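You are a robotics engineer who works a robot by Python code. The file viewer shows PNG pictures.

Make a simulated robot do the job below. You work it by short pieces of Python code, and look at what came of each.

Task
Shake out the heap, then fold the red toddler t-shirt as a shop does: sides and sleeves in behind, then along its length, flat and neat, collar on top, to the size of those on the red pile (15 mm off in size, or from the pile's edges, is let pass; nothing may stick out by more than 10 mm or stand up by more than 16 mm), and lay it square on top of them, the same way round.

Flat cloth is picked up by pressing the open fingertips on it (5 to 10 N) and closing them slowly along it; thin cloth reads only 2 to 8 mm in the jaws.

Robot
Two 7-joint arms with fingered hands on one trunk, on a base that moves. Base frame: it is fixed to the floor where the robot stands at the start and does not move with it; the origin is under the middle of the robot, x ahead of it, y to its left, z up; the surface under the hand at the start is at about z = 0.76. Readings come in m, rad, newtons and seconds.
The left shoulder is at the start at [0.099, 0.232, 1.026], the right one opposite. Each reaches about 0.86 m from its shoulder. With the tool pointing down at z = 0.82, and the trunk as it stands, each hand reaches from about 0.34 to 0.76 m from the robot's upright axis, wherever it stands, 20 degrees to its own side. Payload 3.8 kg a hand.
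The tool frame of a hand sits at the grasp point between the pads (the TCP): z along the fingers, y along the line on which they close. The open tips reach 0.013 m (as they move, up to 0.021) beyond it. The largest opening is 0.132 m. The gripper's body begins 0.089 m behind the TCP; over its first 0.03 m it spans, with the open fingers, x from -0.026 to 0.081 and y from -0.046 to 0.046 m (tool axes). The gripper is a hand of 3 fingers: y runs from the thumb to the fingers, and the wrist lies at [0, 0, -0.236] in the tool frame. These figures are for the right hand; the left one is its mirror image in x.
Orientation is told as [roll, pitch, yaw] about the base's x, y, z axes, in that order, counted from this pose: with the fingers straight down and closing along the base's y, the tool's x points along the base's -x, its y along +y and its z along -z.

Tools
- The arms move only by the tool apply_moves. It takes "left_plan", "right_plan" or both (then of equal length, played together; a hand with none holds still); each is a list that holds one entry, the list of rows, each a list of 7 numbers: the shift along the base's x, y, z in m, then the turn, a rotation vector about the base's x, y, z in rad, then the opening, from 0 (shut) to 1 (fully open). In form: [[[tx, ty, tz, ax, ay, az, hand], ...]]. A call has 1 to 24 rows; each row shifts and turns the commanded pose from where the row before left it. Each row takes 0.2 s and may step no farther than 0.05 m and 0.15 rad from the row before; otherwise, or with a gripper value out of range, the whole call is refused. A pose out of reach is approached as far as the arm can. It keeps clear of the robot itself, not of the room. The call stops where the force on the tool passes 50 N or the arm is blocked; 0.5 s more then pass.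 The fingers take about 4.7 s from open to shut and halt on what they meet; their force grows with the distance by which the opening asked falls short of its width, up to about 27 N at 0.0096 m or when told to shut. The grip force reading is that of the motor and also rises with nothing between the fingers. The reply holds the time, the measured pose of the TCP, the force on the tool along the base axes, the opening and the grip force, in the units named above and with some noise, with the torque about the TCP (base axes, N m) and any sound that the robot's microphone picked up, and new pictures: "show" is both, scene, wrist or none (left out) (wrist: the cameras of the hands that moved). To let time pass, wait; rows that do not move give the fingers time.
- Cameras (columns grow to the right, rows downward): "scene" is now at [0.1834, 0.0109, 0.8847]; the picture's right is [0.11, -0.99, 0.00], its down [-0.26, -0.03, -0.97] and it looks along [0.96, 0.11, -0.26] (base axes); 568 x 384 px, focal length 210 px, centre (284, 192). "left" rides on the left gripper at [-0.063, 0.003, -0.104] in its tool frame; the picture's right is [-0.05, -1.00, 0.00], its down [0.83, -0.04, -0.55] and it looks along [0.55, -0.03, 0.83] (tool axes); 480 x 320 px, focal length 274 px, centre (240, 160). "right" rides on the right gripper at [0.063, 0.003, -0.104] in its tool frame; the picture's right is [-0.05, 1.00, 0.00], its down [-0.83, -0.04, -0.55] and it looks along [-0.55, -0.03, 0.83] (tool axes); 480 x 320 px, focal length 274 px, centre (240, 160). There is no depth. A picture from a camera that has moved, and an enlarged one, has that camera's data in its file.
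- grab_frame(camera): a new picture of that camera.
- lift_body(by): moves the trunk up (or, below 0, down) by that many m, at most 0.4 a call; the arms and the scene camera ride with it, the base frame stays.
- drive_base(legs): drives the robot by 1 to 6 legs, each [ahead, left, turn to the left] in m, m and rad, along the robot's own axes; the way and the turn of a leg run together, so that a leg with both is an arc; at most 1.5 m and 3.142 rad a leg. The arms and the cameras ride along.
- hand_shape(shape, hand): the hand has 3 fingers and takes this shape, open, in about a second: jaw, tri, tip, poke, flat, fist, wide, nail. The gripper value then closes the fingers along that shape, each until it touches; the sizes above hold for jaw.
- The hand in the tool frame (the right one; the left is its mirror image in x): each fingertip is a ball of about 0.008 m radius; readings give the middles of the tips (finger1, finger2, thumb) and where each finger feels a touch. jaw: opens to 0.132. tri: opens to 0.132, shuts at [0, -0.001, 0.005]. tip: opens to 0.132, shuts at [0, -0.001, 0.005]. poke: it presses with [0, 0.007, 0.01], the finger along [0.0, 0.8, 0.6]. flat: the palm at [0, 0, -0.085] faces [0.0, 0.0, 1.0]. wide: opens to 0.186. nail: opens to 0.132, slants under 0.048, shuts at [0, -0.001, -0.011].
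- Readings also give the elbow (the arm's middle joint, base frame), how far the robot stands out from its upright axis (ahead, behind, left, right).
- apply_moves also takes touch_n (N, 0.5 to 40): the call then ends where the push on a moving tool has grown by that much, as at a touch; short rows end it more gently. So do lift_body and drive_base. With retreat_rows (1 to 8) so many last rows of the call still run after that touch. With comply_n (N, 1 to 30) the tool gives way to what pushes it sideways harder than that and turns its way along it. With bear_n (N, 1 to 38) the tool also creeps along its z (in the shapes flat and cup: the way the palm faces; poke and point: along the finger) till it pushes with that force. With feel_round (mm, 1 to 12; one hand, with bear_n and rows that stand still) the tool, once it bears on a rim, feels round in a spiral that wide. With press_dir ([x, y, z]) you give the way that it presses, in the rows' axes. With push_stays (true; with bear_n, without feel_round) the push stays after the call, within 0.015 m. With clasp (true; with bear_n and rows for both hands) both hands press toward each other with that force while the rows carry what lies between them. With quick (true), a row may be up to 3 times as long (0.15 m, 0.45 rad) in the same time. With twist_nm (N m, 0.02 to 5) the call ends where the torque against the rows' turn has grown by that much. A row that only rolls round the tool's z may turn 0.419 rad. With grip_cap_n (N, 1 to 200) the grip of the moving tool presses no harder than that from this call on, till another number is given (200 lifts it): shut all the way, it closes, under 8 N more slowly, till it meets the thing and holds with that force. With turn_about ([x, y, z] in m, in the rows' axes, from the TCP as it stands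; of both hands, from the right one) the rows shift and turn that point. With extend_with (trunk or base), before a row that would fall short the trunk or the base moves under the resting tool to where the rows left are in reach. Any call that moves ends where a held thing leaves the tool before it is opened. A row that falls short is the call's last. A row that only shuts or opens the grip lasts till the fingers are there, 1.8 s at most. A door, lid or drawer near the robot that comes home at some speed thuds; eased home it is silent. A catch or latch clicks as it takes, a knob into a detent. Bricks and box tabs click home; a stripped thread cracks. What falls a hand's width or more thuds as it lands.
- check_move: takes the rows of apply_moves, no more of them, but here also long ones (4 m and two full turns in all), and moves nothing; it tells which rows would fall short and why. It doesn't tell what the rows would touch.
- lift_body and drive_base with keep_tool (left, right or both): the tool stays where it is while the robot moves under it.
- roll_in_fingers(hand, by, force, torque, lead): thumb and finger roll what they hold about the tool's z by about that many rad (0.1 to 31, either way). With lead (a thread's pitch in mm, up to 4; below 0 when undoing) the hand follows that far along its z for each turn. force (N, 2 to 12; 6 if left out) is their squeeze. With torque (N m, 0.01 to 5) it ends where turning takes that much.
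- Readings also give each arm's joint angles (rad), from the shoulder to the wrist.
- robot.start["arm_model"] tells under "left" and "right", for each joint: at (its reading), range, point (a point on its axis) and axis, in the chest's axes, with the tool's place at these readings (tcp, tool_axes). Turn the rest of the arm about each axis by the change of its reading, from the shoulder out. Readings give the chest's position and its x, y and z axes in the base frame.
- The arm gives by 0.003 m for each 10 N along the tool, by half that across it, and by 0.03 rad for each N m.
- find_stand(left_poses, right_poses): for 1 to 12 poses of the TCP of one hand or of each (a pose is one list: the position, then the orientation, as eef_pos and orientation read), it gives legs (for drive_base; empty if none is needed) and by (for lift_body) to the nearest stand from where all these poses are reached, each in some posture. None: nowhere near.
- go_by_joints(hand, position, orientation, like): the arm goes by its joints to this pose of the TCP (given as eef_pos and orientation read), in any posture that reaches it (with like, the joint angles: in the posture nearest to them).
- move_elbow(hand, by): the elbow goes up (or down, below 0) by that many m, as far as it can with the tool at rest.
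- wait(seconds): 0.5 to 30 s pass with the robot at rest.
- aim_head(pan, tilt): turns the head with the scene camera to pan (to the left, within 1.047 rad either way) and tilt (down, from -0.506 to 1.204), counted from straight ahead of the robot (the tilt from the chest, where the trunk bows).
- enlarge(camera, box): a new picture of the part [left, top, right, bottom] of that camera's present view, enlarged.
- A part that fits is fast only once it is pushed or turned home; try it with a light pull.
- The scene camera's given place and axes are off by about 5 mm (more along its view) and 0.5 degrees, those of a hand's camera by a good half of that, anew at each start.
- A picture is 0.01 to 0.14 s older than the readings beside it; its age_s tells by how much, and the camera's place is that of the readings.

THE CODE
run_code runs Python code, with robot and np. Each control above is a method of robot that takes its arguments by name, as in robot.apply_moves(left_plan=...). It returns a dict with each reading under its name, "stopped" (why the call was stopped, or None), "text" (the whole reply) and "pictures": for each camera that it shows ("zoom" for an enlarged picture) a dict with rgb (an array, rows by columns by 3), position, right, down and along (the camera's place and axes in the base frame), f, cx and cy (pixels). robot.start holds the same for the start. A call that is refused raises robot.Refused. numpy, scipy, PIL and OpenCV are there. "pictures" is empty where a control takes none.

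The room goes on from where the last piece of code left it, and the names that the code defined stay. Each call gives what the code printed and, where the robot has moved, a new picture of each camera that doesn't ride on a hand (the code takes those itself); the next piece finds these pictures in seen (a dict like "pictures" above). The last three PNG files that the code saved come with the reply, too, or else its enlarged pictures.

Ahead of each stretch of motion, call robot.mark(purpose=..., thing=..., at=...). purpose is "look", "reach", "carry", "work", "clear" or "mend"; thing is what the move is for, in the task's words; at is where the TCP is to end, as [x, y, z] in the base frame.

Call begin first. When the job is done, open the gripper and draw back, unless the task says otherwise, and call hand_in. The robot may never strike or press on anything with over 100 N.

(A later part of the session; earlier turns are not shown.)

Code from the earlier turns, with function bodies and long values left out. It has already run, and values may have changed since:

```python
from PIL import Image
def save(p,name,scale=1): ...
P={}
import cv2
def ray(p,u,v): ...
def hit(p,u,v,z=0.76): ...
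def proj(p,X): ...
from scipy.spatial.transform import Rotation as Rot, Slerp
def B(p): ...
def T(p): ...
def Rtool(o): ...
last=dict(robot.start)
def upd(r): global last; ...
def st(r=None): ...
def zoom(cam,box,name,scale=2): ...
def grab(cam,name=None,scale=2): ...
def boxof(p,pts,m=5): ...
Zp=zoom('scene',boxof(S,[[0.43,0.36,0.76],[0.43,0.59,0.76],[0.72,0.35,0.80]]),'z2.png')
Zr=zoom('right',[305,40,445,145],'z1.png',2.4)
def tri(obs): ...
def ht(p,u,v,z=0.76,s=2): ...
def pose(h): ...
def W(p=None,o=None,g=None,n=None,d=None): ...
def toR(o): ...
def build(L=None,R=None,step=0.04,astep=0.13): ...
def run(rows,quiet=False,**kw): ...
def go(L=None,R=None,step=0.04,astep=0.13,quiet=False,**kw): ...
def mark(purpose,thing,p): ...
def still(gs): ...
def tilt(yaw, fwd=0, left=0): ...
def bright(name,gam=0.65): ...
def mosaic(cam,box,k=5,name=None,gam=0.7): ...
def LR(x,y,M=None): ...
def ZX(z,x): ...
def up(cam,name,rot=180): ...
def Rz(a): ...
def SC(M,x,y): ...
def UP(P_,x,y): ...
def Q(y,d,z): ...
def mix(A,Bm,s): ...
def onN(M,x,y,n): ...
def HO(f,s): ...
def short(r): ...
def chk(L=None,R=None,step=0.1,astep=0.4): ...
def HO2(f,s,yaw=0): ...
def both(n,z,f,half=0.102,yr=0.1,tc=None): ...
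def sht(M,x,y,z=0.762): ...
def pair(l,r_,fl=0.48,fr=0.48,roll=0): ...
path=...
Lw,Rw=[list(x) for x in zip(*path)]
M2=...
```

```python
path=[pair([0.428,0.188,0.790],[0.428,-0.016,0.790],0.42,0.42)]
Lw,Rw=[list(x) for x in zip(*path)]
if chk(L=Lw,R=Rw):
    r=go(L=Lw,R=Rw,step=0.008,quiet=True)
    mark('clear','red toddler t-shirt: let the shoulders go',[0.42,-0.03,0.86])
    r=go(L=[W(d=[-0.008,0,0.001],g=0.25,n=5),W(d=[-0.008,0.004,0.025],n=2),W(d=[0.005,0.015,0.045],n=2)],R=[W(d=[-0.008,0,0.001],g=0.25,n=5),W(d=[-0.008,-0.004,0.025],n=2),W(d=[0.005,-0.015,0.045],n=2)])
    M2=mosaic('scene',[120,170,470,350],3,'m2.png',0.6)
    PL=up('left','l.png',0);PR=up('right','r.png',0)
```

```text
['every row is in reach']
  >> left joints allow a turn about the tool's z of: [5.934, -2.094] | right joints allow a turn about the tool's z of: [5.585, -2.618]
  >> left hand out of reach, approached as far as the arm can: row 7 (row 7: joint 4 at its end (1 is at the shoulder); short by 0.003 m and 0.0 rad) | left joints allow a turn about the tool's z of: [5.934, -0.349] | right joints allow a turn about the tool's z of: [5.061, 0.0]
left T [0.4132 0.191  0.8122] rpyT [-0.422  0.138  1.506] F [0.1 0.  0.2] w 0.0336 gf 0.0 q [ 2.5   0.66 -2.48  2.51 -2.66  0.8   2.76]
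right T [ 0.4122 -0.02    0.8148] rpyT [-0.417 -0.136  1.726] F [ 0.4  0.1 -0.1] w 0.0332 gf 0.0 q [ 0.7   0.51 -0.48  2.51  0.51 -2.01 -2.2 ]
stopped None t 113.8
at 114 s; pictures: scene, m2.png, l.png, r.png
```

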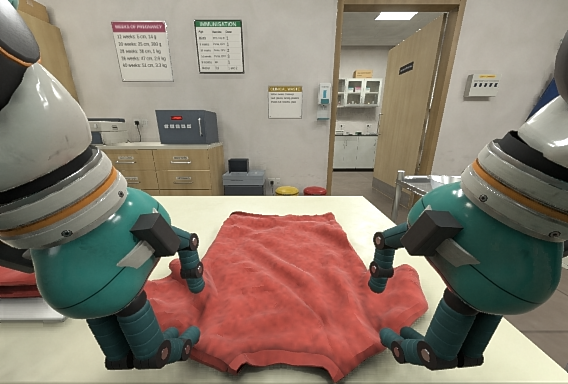

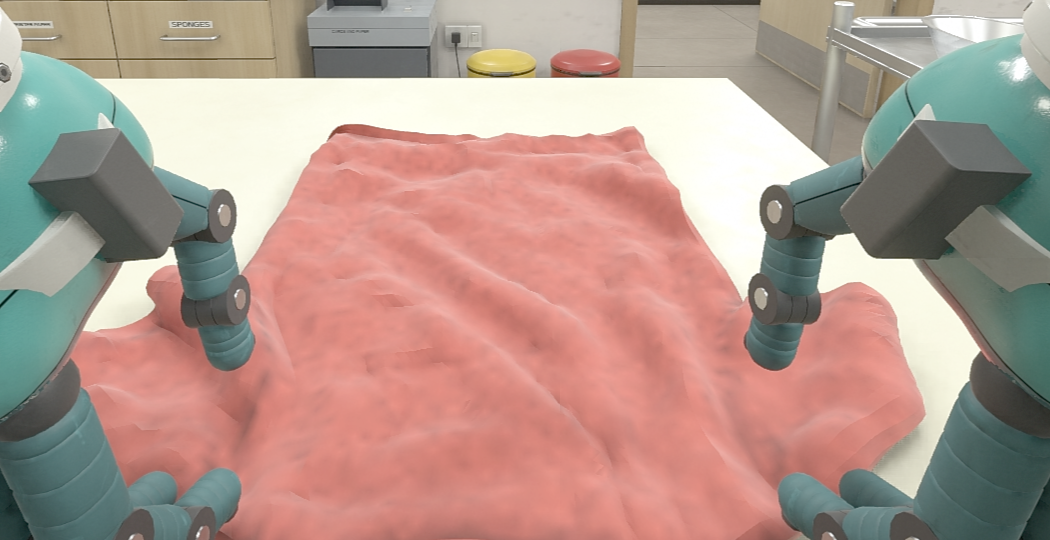

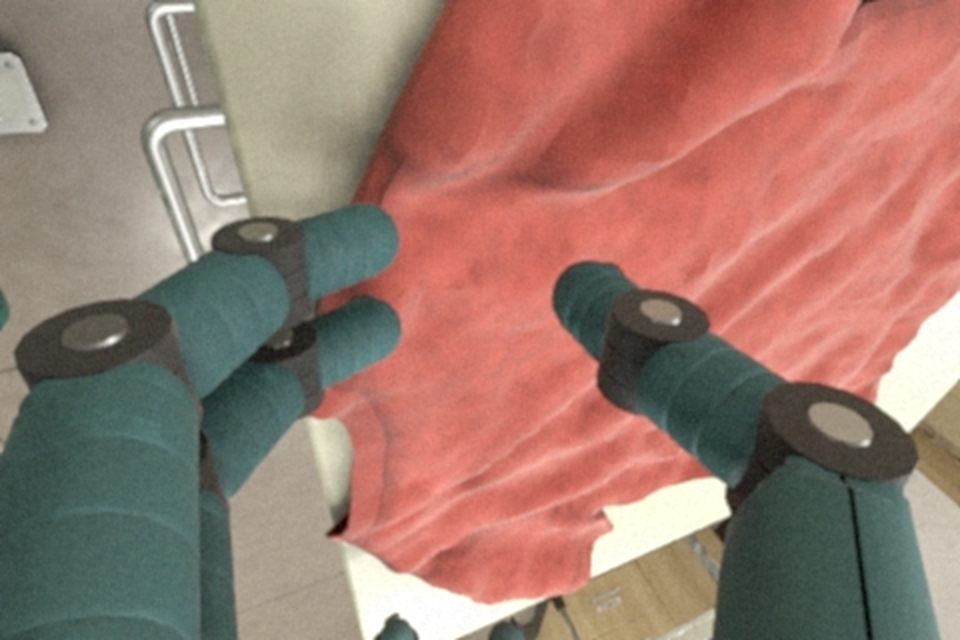

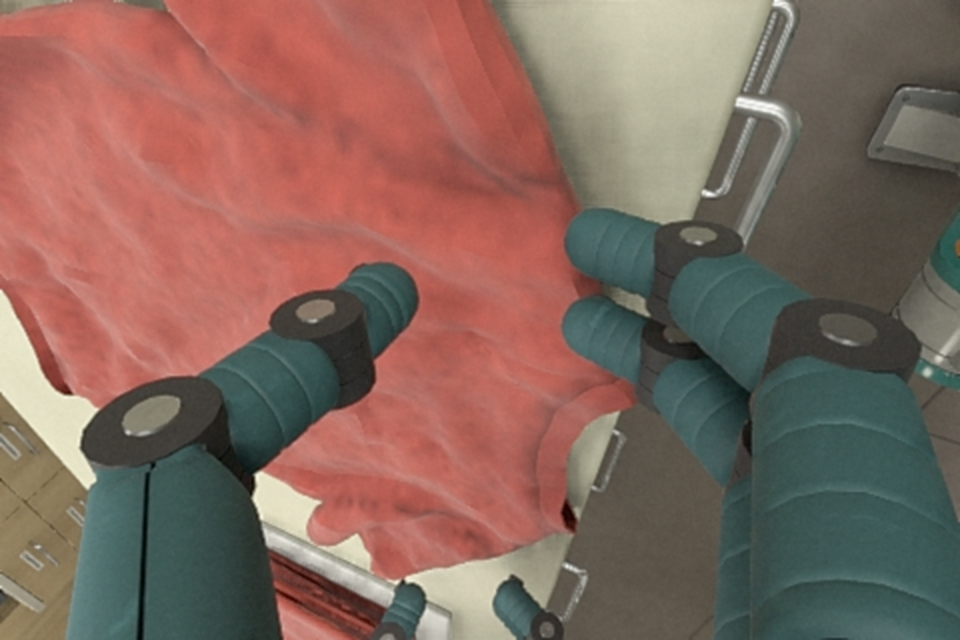

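```python
oLv=ZX([0.25,0.05,-1],[0,-1,0]);oRv=ZX([0.25,-0.05,-1],[0,-1,0])
Lw=[W([0.47,0.22,0.87],ZX([0.25,-0.1,-1],[0,-1,0]),0.7),W([0.60,0.29,1.08],oLv)]
Rw=[W([0.47,-0.05,0.87],ZX([0.25,0.1,-1],[0,-1,0]),0.7),W([0.60,-0.11,1.08],oRv)]
if chk(L=Lw,R=Rw,step=0.04):
    mark('clear','red toddler t-shirt: draw back and measure it for the folds',[0.60,-0.11,1.08])
    r=go(L=Lw,R=Rw,step=0.035)
    PL=up('left','l.png',0);PR=up('right','r.png',0)
```

```text
['every row is in reach']
  >> left joints allow a turn about the tool's z of: [3.84, -2.269] | right joints allow a turn about the tool's z of: [5.061, -0.698]
left T [0.5997 0.2895 1.0812] rpyT [-0.248 -0.047  1.587] F [ 0.4 -0.3 -0.2] w 0.0909 gf 0.0 q [ 2.64  1.16 -2.    1.64 -1.16  1.34  0.86]
right T [ 0.5989 -0.1109  1.0818] rpyT [-0.249  0.047  1.562] F [ 0.6  0.1 -0.3] w 0.0903 gf 0.0 q [ 2.02  1.13 -1.06  1.63  1.6  -1.8  -2.18]
stopped None t 116.6
at 117 s; pictures: scene, l.png, r.png
```

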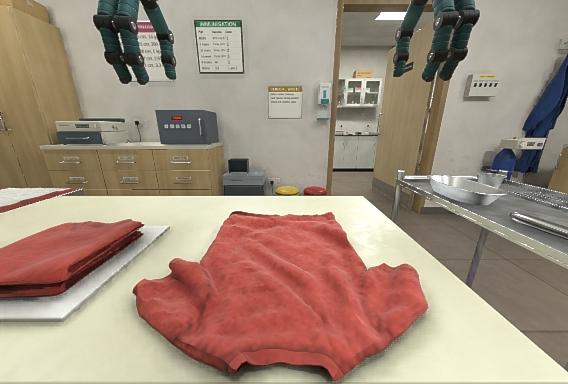

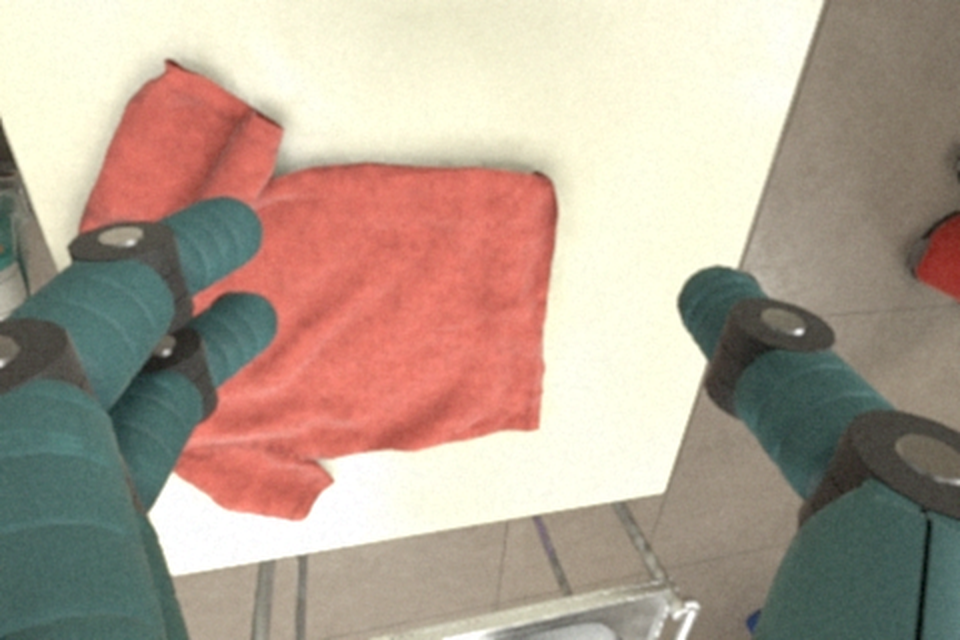

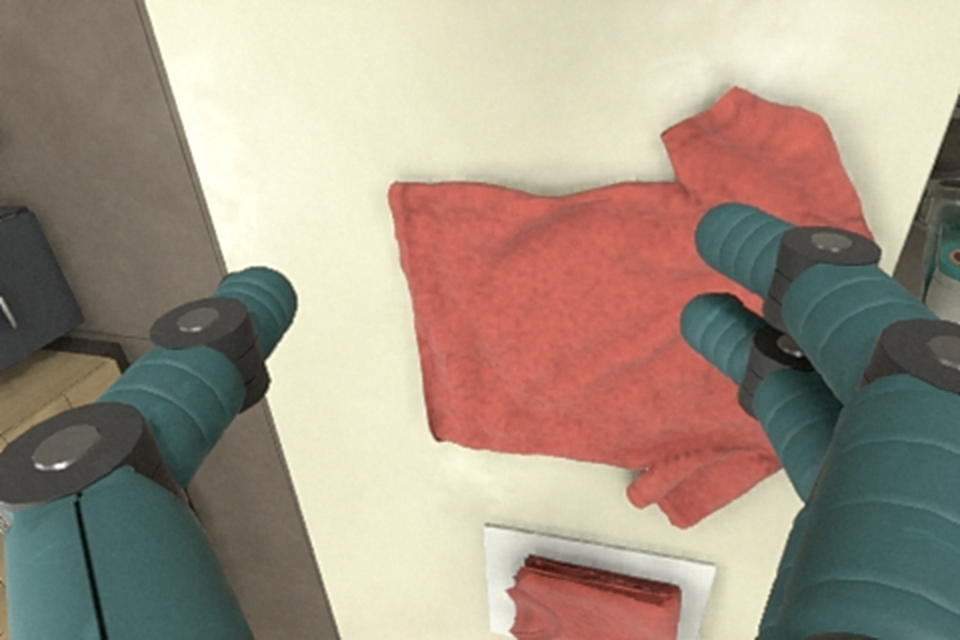

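```python
def ortho(M,n0=0.33,n1=0.83,t0=-0.18,t1=0.36,z=0.765,res=0.0006,name=None,gam=0.75,pts=None,grid=0.05,lines=None):
    ns=np.arange(n1,n0,-res);ts=np.arange(t1,t0,-res)
    Tn,Tt=np.meshgrid(ns,ts,indexing='ij')
    X=B(np.stack([Tn,Tt,np.full_like(Tn,z)],-1))
    uv=proj(M,X).astype(np.float32)-0.5
    im=cv2.remap(M['rgb'].astype(np.uint8),uv[...,0],uv[...,1],cv2.INTER_CUBIC)
    im=((im/255.)**gam*255).astype(np.uint8).copy()
    px=lambda n,t:(int(round((t1-t)/res)),int(round((n1-n)/res)))
    if grid:
        ov=im.copy()
        for n in np.arange(np.ceil(n0/grid)*grid,n1,grid):
            cv2.line(ov,px(n,t1),px(n,t0),(0,0,255),1);cv2.putText(im,'%.2f'%n,(2,px(n,0)[1]-2),0,0.45,(0,0,160),1);cv2.putText(ov,'%.2f'%n,(2,px(n,0)[1]-2),0,0.45,(0,0,160),1)
        for t in np.arange(np.ceil(t0/grid)*grid,t1,grid):
            cv2.line(ov,px(n0,t),px(n1,t),(0,0,255),1);cv2.putText(im,'%.2f'%t,(px(0,t)[0]+2,12),0,0.45,(0,0,160),1);cv2.putText(ov,'%.2f'%t,(px(0,t)[0]+2,12),0,0.45,(0,0,160),1)
        im=cv2.addWeighted(ov,0.3,im,0.7,0)
    for q in (pts or []): cv2.circle(im,px(q[0],q[1]),4,(0,200,0),1)
    for a,b in (lines or []): cv2.line(im,px(*a[:2]),px(*b[:2]),(0,200,0),1)
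    if name: Image.fromarray(im).save(name)
    return im
def SCcorr(M):
    M=dict(M);k=M['f']/209.5;M['cx']+=3.0*k;M['cy']+=4.0*k;return M
ML0=mosaic('left',[0,0,480,320],3);MR0=mosaic('right',[120,0,480,320],3);MS0=mosaic('scene',[0,190,450,384],4,'m3.png',0.7)
ortho(ML0,name='o1.png');ortho(MR0,name='o2.png');ortho(SCcorr(MS0),name='o3.png');None
```

```text
at 117 s; pictures: o1.png, o2.png, o3.png
```

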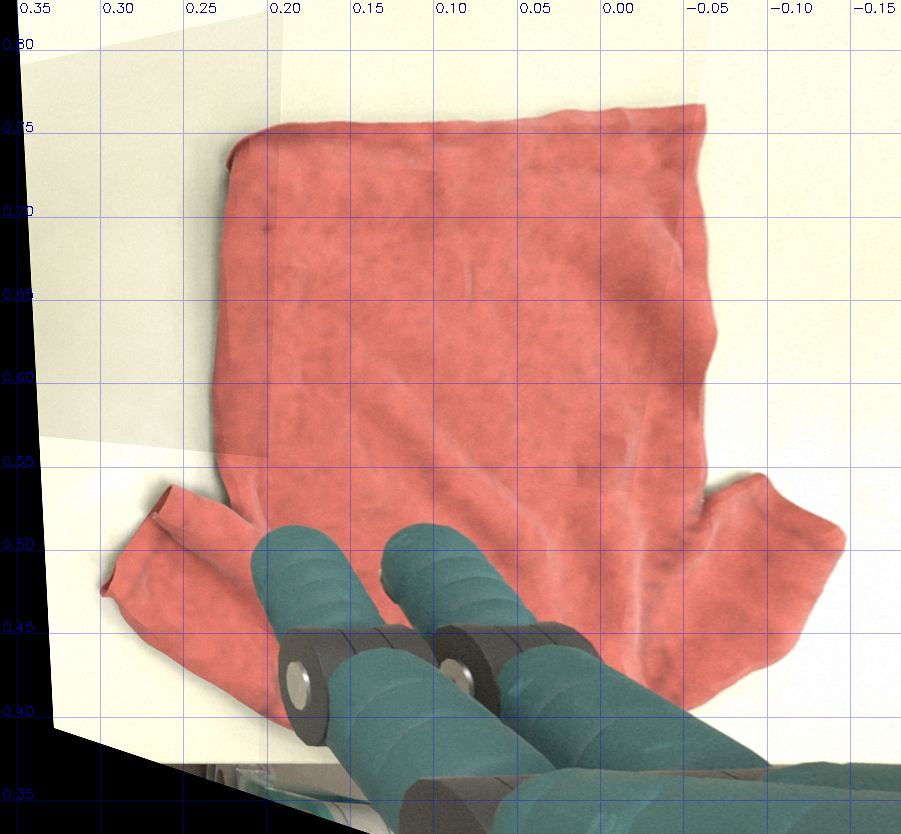

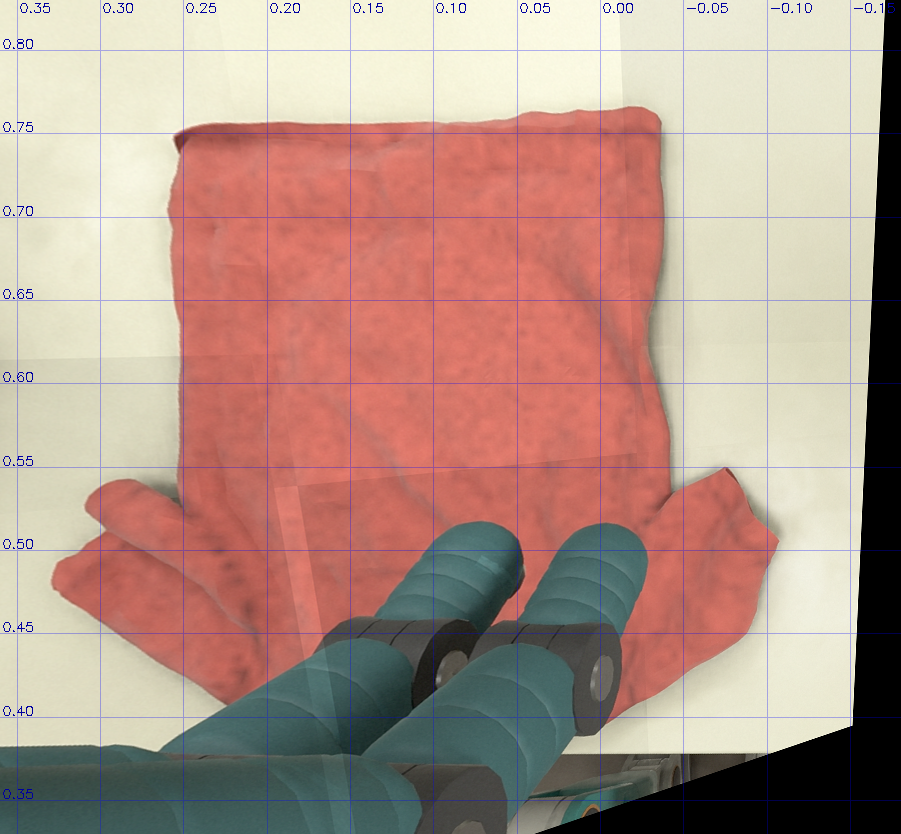

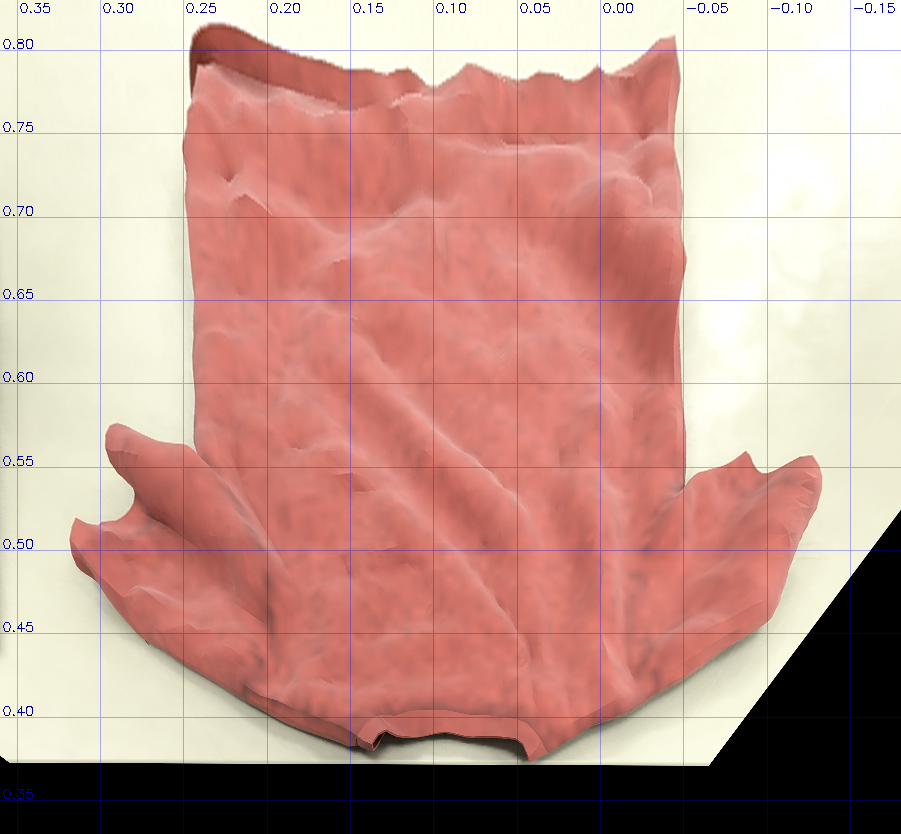

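```python
Mp=mosaic('right',[235,255,365,320],6,'m1.png',0.7)
Ms=mosaic('scene',[0,210,180,330],6,'m2.png',0.7)
save(Zp,'z1.png',2)
```

```text
at 117 s; pictures: m1.png, m2.png, z1.png
```

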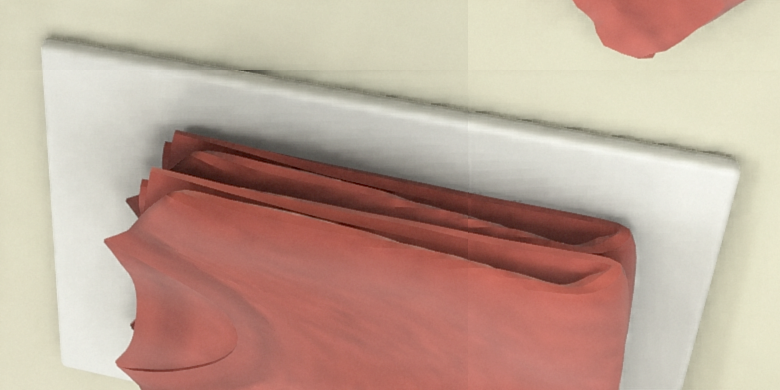

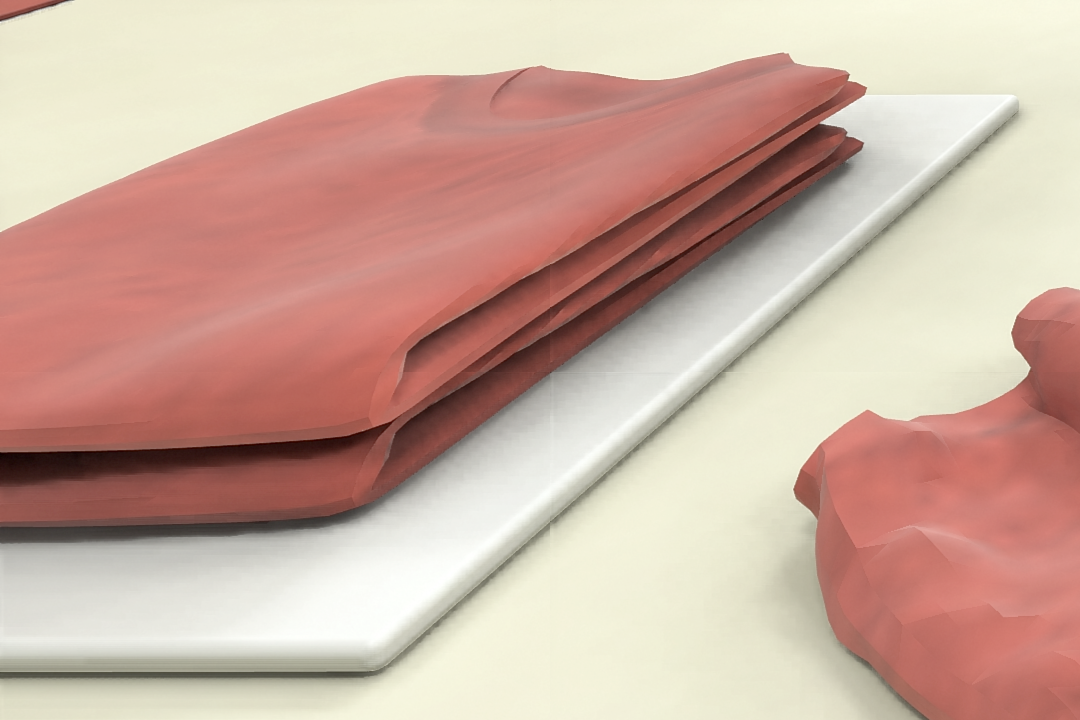

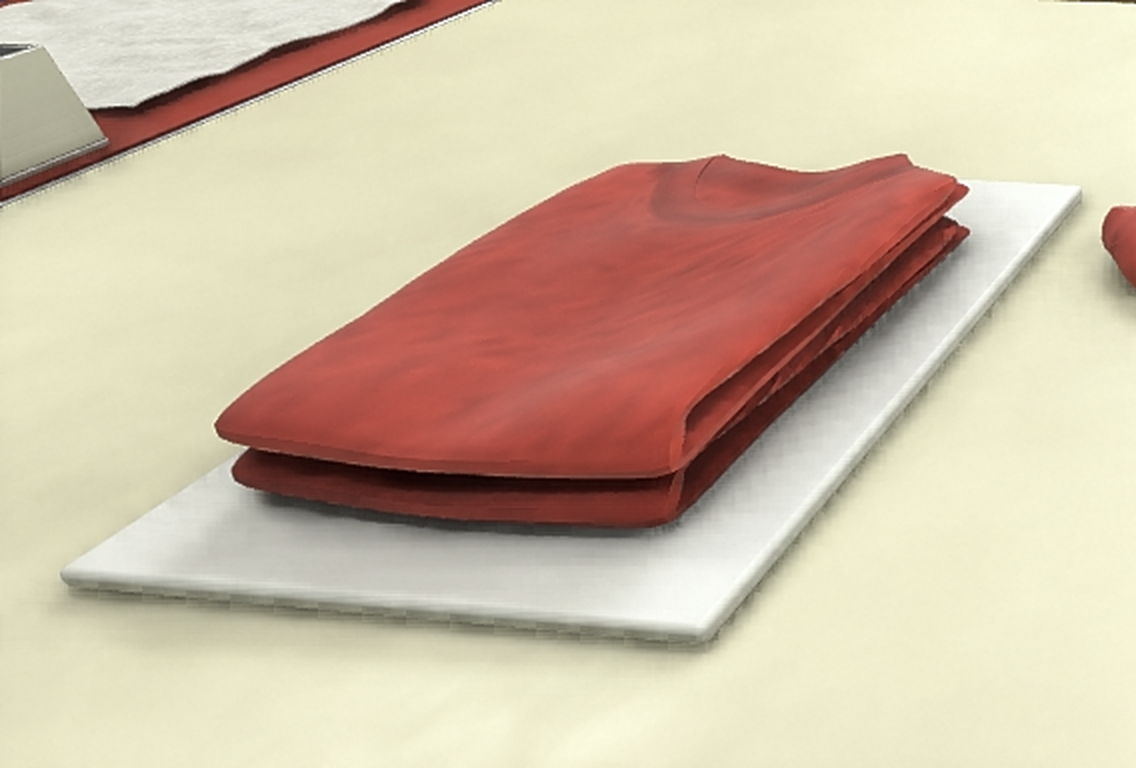

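```python
Mf=mosaic('scene',[90,30,190,95],6,'m1.png',0.6)
Mg=mosaic('scene',[385,30,485,95],6,'m2.png',0.6)
Mc=mosaic('scene',[300,180,400,240],6,'m3.png',1.0)
TIPS={}
for h,M in(('left',Mf),('right',Mg)):
    p,Rm=pose(h);TIPS[h]=[p+Rm@np.array(t) for t in last[h+'_fingertips']]
    print(h,proj(M,B(TIPS[h])), 'radius px',0.008*M['f']/0.36)
print(proj(ML0,B(TIPS['left']))/1.5,proj(MR0,B(TIPS['right']))/1.5+[240,0])
```

```text
left [[181.4919 232.2525]
 [289.3721 239.0266]
 [469.4812 227.4813]] radius px 27.933333333333337
right [[340.6824 234.9981]
 [234.9878 238.5238]
 [ 64.513  223.9052]] radius px 27.933333333333337
[[233.8704 222.6191]
 [251.5889 312.6443]
 [715.6591 293.7272]] [[723.8633 230.7042]
 [704.4988 320.4501]
 [236.6649 298.6122]]
at 117 s; pictures: m1.png, m2.png, m3.png
```

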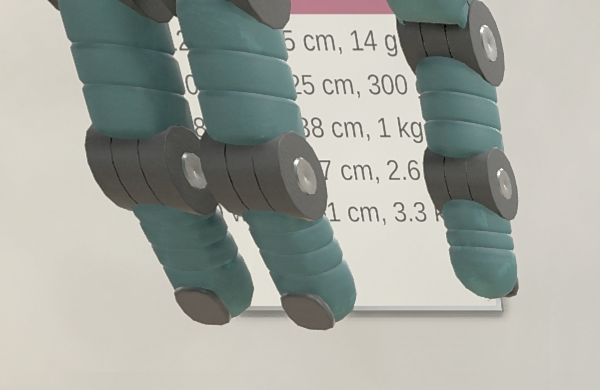

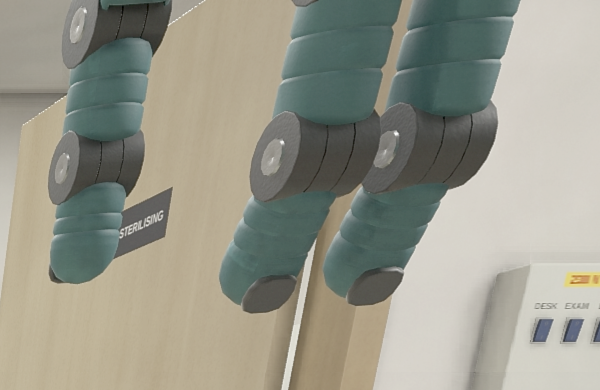

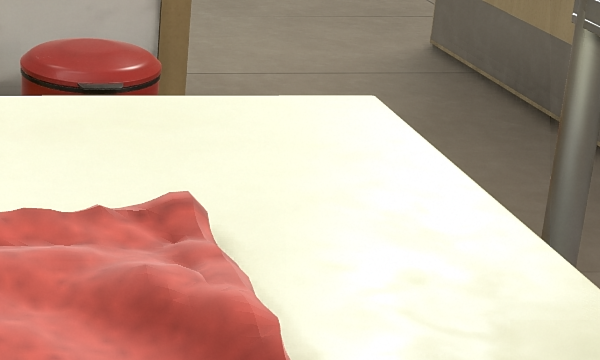

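```python
from scipy.optimize import least_squares
def rescale(M,k,x0=0,y0=0):
    M={a:b for a,b in M.items() if a!='rgb'};M['f']*=k;M['cx']=(M['cx']-x0)*k;M['cy']=(M['cy']-y0)*k;return M
k1=568/190;Z1=rescale(P['scene'],k1,60,180-192/k1)
S05=dict(Zp);S05.update(f=209.5,cx=284.,cy=192.)
Zp2=rescale(Zp,2);L0=rescale(P['left'],2);R0c=rescale(P['right'],2);Zr2=rescale(Zr,2.4)
Lnow=rescale(PL,2);Rnow=rescale(PR,2)
OBS=[]
def add(cam,view,M,sig,**kw):
    for k,(u,v) in kw.items(): OBS.append((cam,view,M,k,u,v,sig))
add('scene','s1',Zp2,3,b1=(62,573),b2=(708,632),b3=(1081,187),neckL=(722,155),neckR=(905,154),hemT=(969,189),hemB=(969,230),NRt=(678,470),NRb=(672,520),NLt=(215,430),NLb=(232,470))
add('scene','s1',S05,1,cFR=(387,175))
add('scene','s2',Ms,4,b2=(378,655),b3=(1016,97),neckL=(542,66),neckR=(787,54),hemT=(866,87),hemB=(863,143),NRt=(378,422),NRb=(360,502))
add('scene','s2',Mc,3,cFR=(374,96))
add('scene','s0',Z1,2,b1=(41,243),b2=(287,273),b3=(516,192),NLt=(117,192),NLb=(117,218),NRt=(294,216),NRb=(288,243),hemT=(461,171),hemB=(459,190))
add('right','r2',Mp,4,b2=(738,162),b3=(44,40),b4=(62,362),neckR=(105,241),neckL=(116,362),hemT=(152,168),hemB=(177,130),NRt=(620,263),NRb=(630,232))
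add('left','l0',L0,2,b2=(386,84))
add('right','r1',Zr2,4,b3=(1078,470))
add('right','r1',rescale(dict(Zr,f=274.2,cx=240.,cy=160.),2),2,cFR=(399,404))
add('right','r0',R0c,2,cFR=(302,493))
add('left','l2',Lnow,2,cFR=(665,492),sl=(168,61),sr=(305,517))
add('right','r2',Rnow,2,sl=(685,527),sr=(736,87))
KNOWN=[('scene','s2',Mf,TIPS['left'][i],uv,10) for i,uv in enumerate([(215,280),(319,287),(483,263)])]+[('scene','s2',Mg,TIPS['right'][i],uv,10) for i,uv in enumerate([(360,265),(255,272),(83,250)])]
def fix(M,x):
    C=np.stack([M['right'],M['down'],M['along']],1);M=dict(M)
    M['position']=np.array(M['position'])+C@x[:3];C=C@Rot.from_rotvec(x[3:]).as_matrix()
    M['right'],M['down'],M['along']=C.T;return M
names=sorted({o[3] for o in OBS});views=sorted({o[1] for o in OBS});cams=['scene','left','right']
X0=[]
for n in names:
    ob=[(o[2],o[4],o[5]) for o in OBS if o[3]==n]
    X0.append(tri(ob)[0] if len(ob)>1 else T(hit(*ob[0],0.767)))
def unpack(x):
    c={k:x[6*i:6*i+6] for i,k in enumerate(cams)};o=18
    v={k:x[o+6*i:o+6*i+6] for i,k in enumerate(views)};o+=6*len(views)
    return c,v,{k:x[o+3*i:o+3*i+3] for i,k in enumerate(names)}
def resid(x):
    c,v,X=unpack(x);r=[]
    for cam,view,M,k,u,w,s in OBS: r+=list((proj(fix(M,c[cam]+v[view]),B(X[k]))-[u,w])/s)
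    for cam,view,M,Xk,uv,s in KNOWN: r+=list((proj(fix(M,c[cam]+v[view]),B(Xk))-uv)/s)
    r+=list(c['scene']/[.005,.005,.008,.009,.009,.009])
    for h in('left','right'): r+=list(c[h]/[.003,.003,.004,.005,.005,.005])
    for k in views: r+=list(v[k]/(np.array([.001,.001,.001,.002,.002,.002]) if k[0]=='s' else np.array([.0025,.0025,.0025,.004,.004,.004])))
    zb=X['b2'][2];r+=[(X[b][2]-zb)/0.0005 for b in('b1','b3','b4')]+[(zb-X['cFR'][2]-0.005)/0.0015,(X['cFR'][2]-0.761)/0.003]
    return np.array(r)
sol=least_squares(resid,np.concatenate([np.zeros(18+6*len(views))]+X0),x_scale=0.01,loss='soft_l1')
CAL,VW,XX=unpack(sol.x);print(np.sqrt(np.mean(sol.fun**2)),np.abs(sol.fun).max())
for k in cams: print(k,CAL[k])
for k in views: print(k,VW[k])
for k in names: print(k,XX[k])
```

```text
0.4101345556642232 1.6834802249815084
scene [-0.0021 -0.0059 -0.0012  0.0049 -0.0076  0.0014]
left [-0.0004 -0.0024  0.002   0.0027 -0.0028  0.0022]
right [-0.0018 -0.0011  0.0003  0.0013 -0.0001 -0.0037]
l0 [-0.0006  0.0003  0.     -0.0002 -0.0004 -0.0002]
l2 [ 0.0003 -0.0021  0.0007  0.0019 -0.0012  0.0016]
r0 [-0.0005  0.0001 -0.0002 -0.0002 -0.0009  0.0002]
r1 [-0.0004 -0.0008  0.0007  0.0012 -0.0009 -0.0005]
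r2 [-0.0002 -0.0001 -0.0004 -0.0002  0.0019 -0.0018]
s0 [ 0.0002  0.0001  0.0001  0.0002  0.0004 -0.0004]
s1 [-0.0003 -0.0001 -0.0004 -0.0001 -0.0004  0.0004]
s2 [-0.     -0.0002  0.0002  0.0001 -0.0004  0.0001]
NLb [0.476  0.5632 0.7821]
NLt [0.4747 0.5552 0.8021]
NRb [0.474  0.4024 0.778 ]
NRt [0.479  0.3979 0.7954]
b1 [0.4416 0.5884 0.77  ]
b2 [0.4411 0.367  0.7699]
b3 [0.6983 0.3697 0.7699]
b4 [0.6979 0.5923 0.7699]
cFR [ 0.9503 -0.1881  0.7645]
hemB [0.6425 0.3939 0.7803]
hemT [0.6491 0.3937 0.7981]
neckL [0.6645 0.5245 0.8008]
neckR [0.6663 0.4332 0.805 ]
sl [0.479  0.3058 0.7777]
sr [ 0.5107 -0.1114  0.7795]
at 117 s; pictures: none, as the robot has not moved
```

```python
def CF(cam,M): return fix(M,CAL[cam])
Ma=mosaic('right',[315,30,445,125],6,'m1.png',0.8)
Mb=mosaic('left',[30,20,160,125],6,'m2.png',0.8)
Image.open('m3.png')
Mc=mosaic('scene',[125,205,440,384],4,'m3.png',0.7)
```

```text
at 117 s; pictures: m1.png, m2.png, m3.png
```

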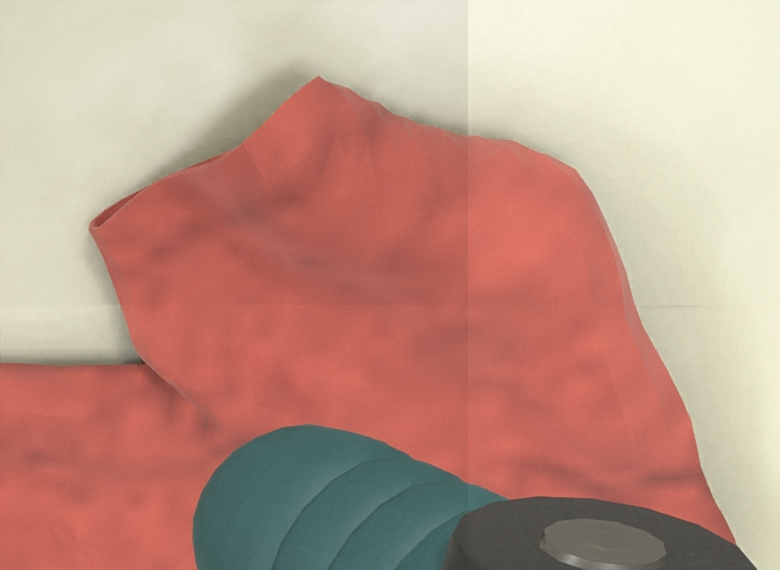

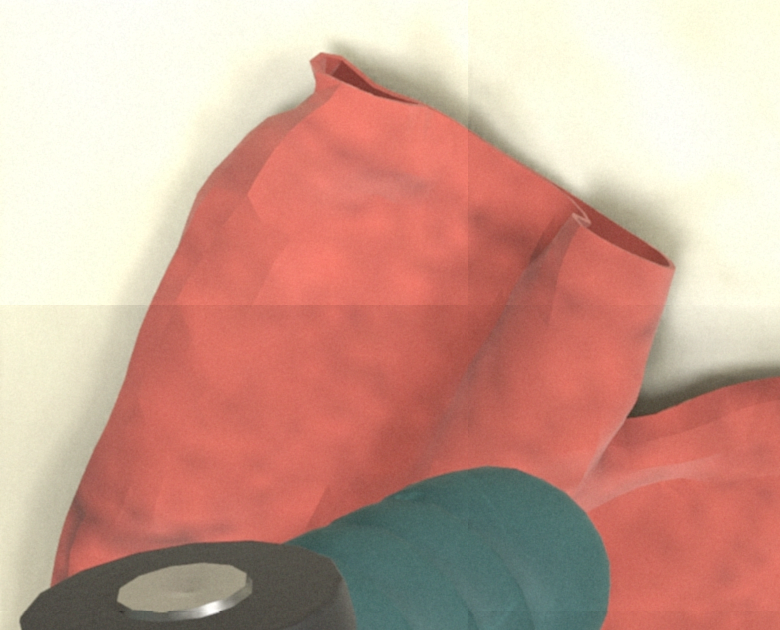

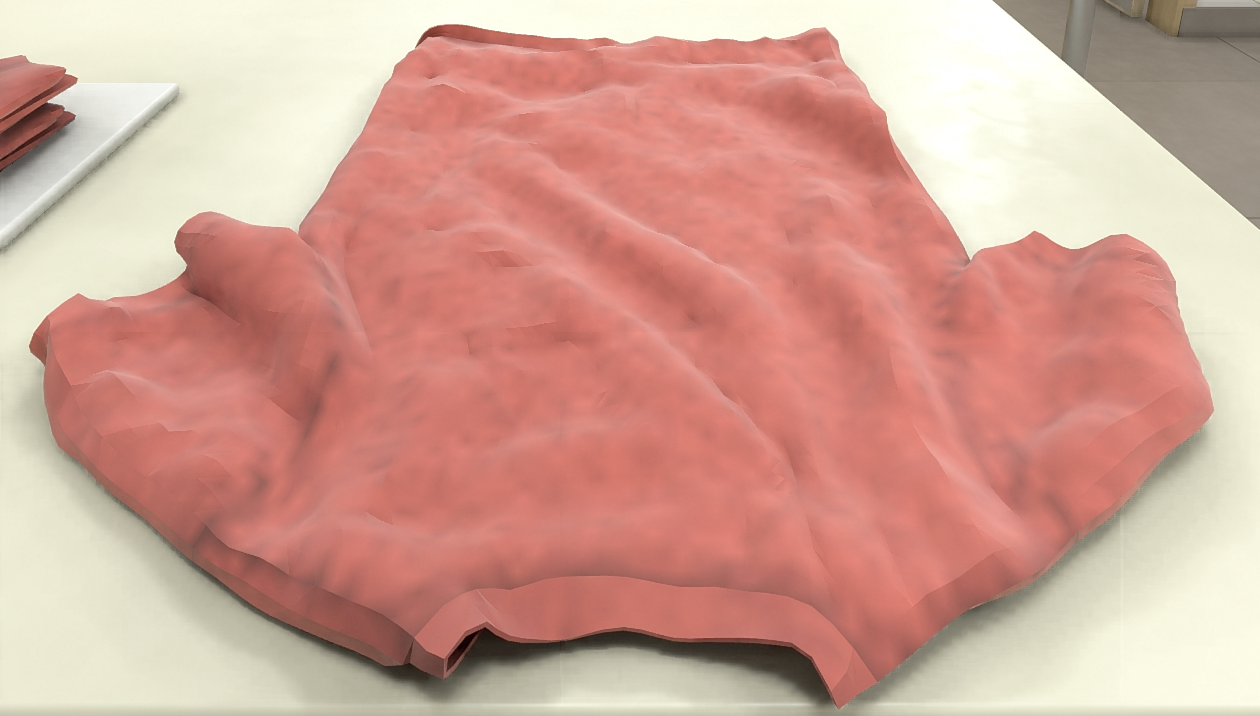

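```python
gR=np.array([0.495,-0.097]);gL=np.array([0.484,0.293])
Lw=[W([0.53,0.293,0.93],Rtool([0,0,2.5]),0.3),W([*gL,0.825],Rtool([0,0,3.14]))]
Rw=[W([0.54,-0.10,0.93],Rtool([0,0,0.65]),0.3),W([*gR,0.825],Rtool([0,0,0]))]
if chk(L=Lw,R=Rw,step=0.05):
    mark('reach','red toddler t-shirt: both sleeve ends',[*gR,0.778])
    r=go(L=Lw,R=Rw,step=0.035)
    PL=up('left','l.png',0);PR=up('right','r.png',0)
    def tipsat(h,z):
        p,Rm=pose(h);return [(p+Rm@np.array(t)) for t in last[h+'_fingertips']]
    a=ortho(CF('left',PL),0.42,0.58,0.20,0.36,0.775,0.0003,pts=tipsat('left',0),grid=0.02)
    b=ortho(CF('right',PR),0.42,0.58,-0.17,-0.01,0.775,0.0003,pts=tipsat('right',0),grid=0.02)
    Image.fromarray(np.hstack([a,b[:a.shape[0]]])).save('o1.png')
```

```text
['every row is in reach']
  >> left joints allow a turn about the tool's z of: [5.76, -0.349] | right joints allow a turn about the tool's z of: [3.316, -2.618]
left T [0.484  0.2927 0.825 ] rpyT [0.002 0.002 3.138] F [0.1 0.3 0.4] w 0.0395 gf 0.1 q [ 2.31  1.14 -2.22  2.04 -1.39  0.88  2.72]
right T [ 0.4942 -0.0969  0.8246] rpyT [ 0.     0.    -0.002] F [ 0.5 -0.   0. ] w 0.0389 gf 0.0 q [ 1.56  1.15 -1.21  1.99  1.47 -1.47 -0.38]
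stopped None t 119.7
at 120 s; pictures: scene, l.png, r.png, o1.png
```

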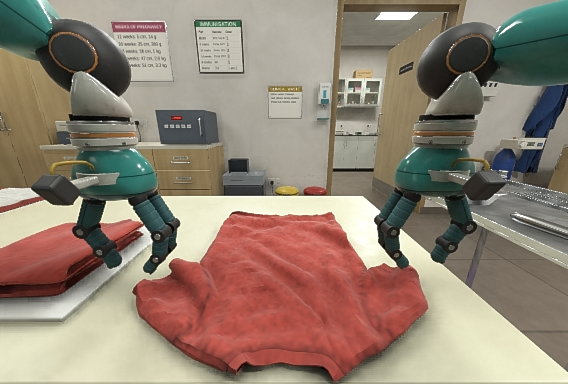

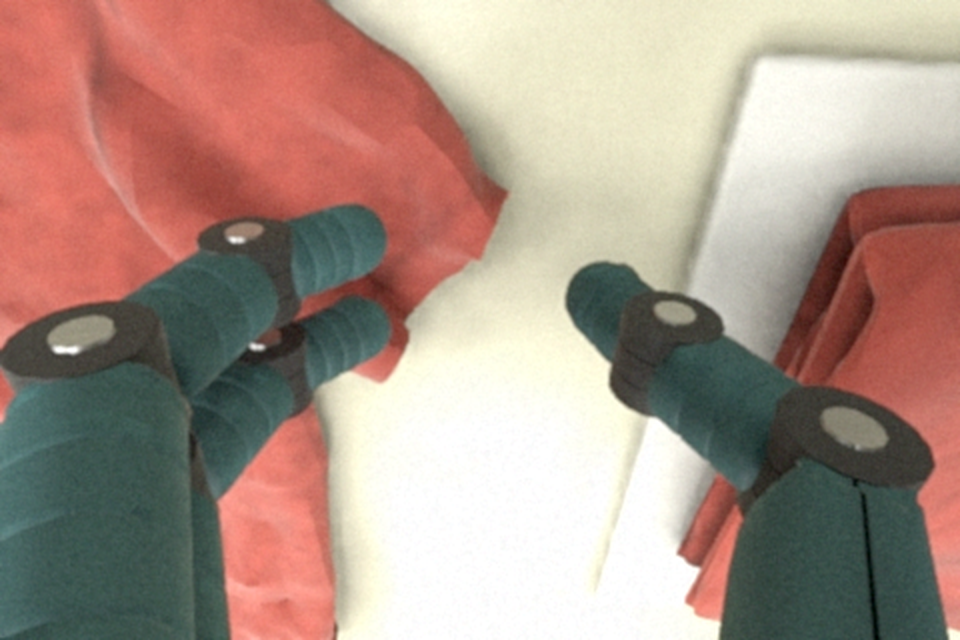

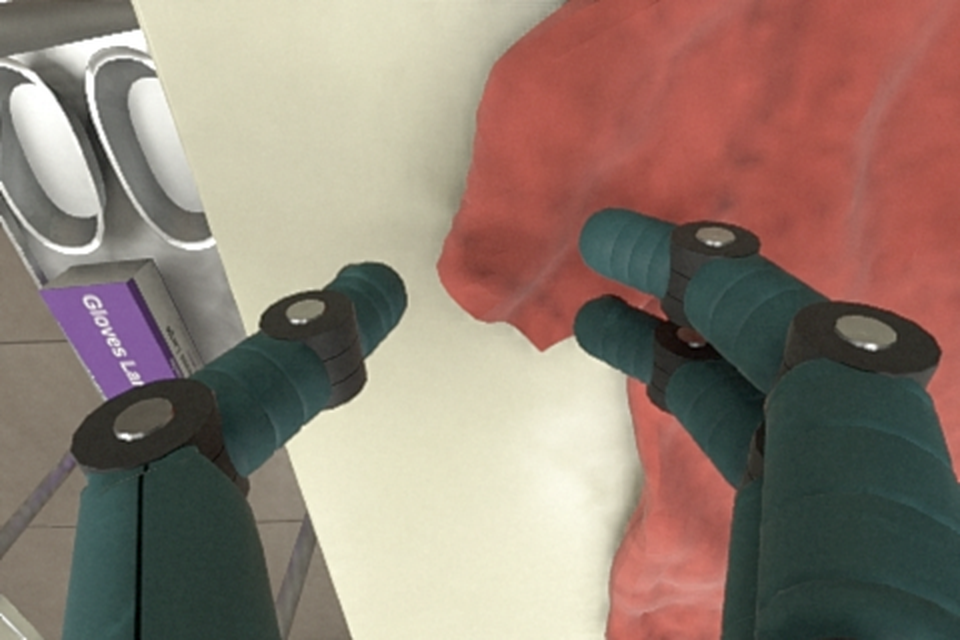

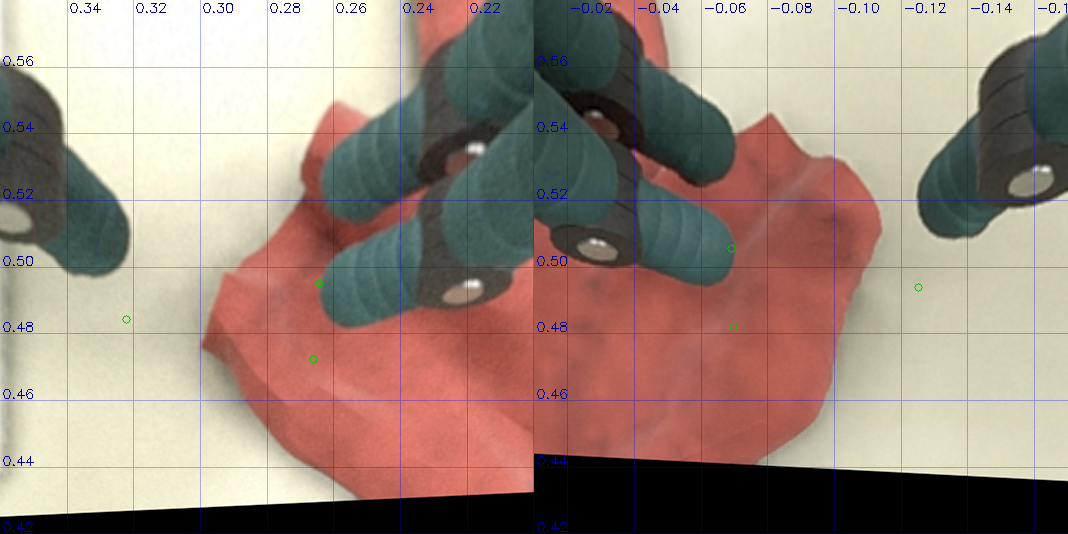

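```python
def holding(h): return last[h+'_fingertips'][2][1], 0.5*(last[h+'_fingertips'][0][1]+last[h+'_fingertips'][1][1])-last[h+'_fingertips'][2][1]
gR=np.array([0.497,-0.096]);gL=np.array([0.482,0.287])
r=go(L=[W([*gL,0.79],None,0.26,n=3),W([*gL,0.782],n=2)],R=[W([*gR,0.79],None,0.26,n=3),W([*gR,0.782],n=2)])
mark('work','red toddler t-shirt: pinch both sleeve ends',[*gR,0.776])
gs=[0.26]*5+[0.2,0.13,0.06,0.0,0.0]
r=run({'left':still(gs),'right':still(gs)},bear_n=7)
print(holding('left'),holding('right'))
PL=up('left','l.png',0);PR=up('right','r.png',0)
```

```text
>> left joints allow a turn about the tool's z of: [5.76, -0.349] | right joints allow a turn about the tool's z of: [3.665, -2.618]
left T [0.4822 0.2879 0.7814] rpyT [0.002 0.002 3.138] F [0.2 0.2 0.2] w 0.0344 gf 0.1 q [ 2.18  1.09 -2.18  2.01 -1.5   0.83  2.79]
right T [ 0.4975 -0.0956  0.7825] rpyT [0. 0. 0.] F [ 0.5 -0.  -0.1] w 0.034 gf 0.0 q [ 1.51  1.11 -1.27  1.94  1.4  -1.4  -0.39]
stopped None t 121.2
  >> left joints allow a turn about the tool's z of: [5.76, -0.175] | right joints allow a turn about the tool's z of: [3.665, -2.618]
left T [0.4816 0.2861 0.7751] rpyT [0.005 0.004 3.138] F [-0.4 -1.8  5.3] w 0.0092 gf 27.2 q [ 2.17  1.08 -2.18  2.   -1.51  0.82  2.8 ]
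right T [ 0.4976 -0.0949  0.7744] rpyT [ 0.003 -0.002 -0.001] F [0.1 2.3 6.5] w 0.0086 gf 27.2 q [ 1.5   1.1  -1.27  1.93  1.38 -1.39 -0.39]
stopped None t 124.9
(-0.0043, 0.01155) (-0.005, 0.0131)
at 125 s; pictures: scene, l.png, r.png
```

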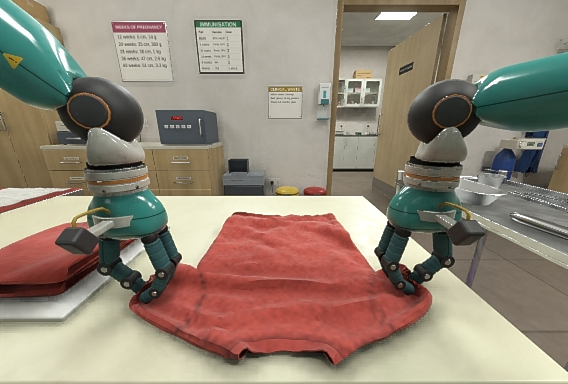

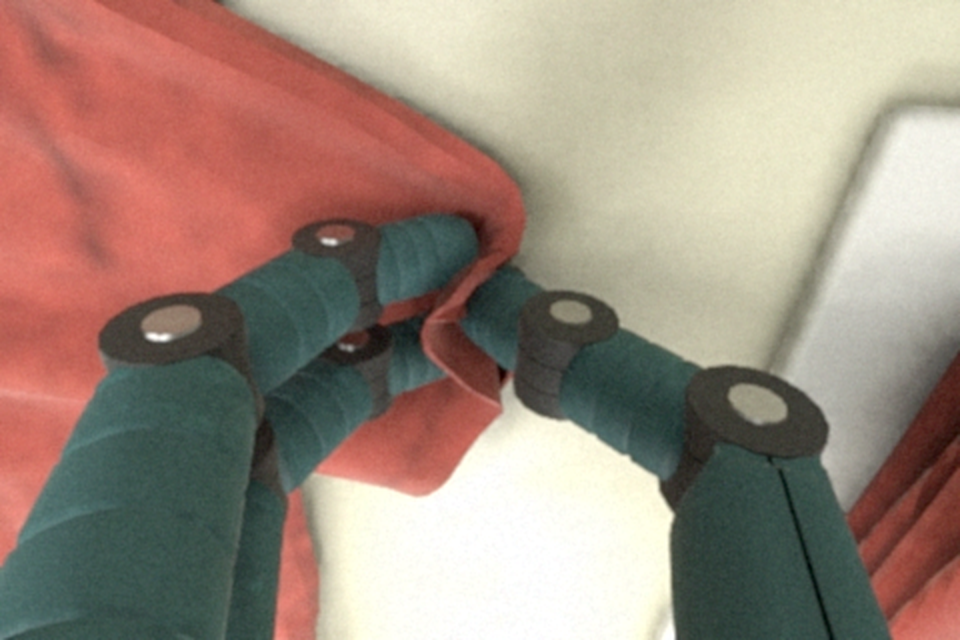

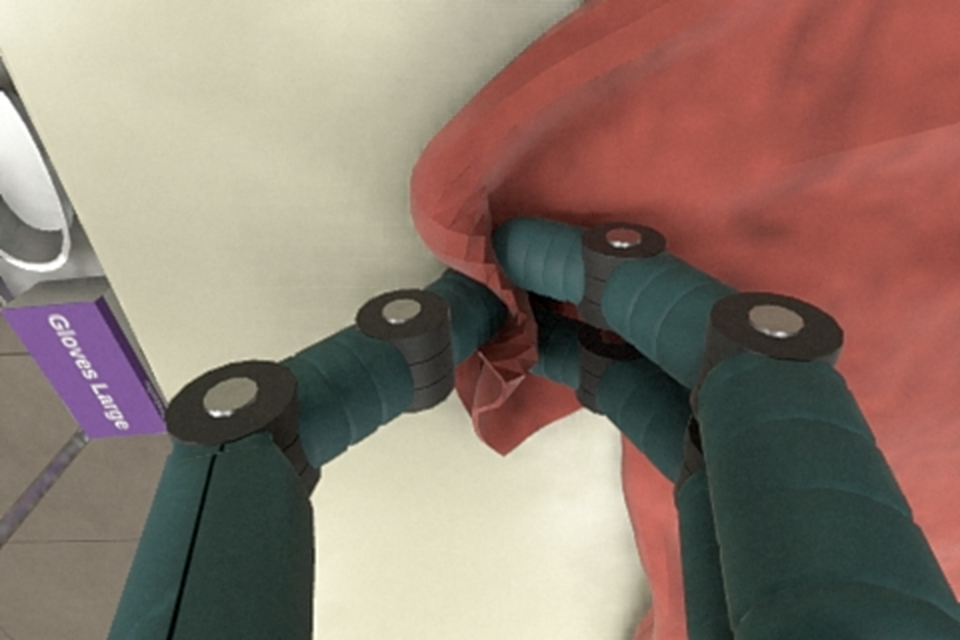

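```python
r=upd(robot.grab_frame(camera='scene'));st()
MS1=mosaic('scene',[115,200,450,384],4,'m3.png',0.7)
ortho(CF('scene',MS1),z=0.772,name='o1.png',lines=[((0.38,0.009),(0.76,0.017)),((0.38,0.171),(0.76,0.179))]);None
```

```text
left T [0.4816 0.2861 0.7751] rpyT [0.005 0.004 3.138] F [-0.4 -1.8  5.3] w 0.0092 gf 27.2 q [ 2.17  1.08 -2.18  2.   -1.51  0.82  2.8 ]
right T [ 0.4976 -0.0949  0.7744] rpyT [ 0.003 -0.002 -0.001] F [0.1 2.3 6.5] w 0.0086 gf 27.2 q [ 1.5   1.1  -1.27  1.93  1.38 -1.39 -0.39]
stopped None t 124.9
at 125 s; pictures: m3.png, o1.png
```

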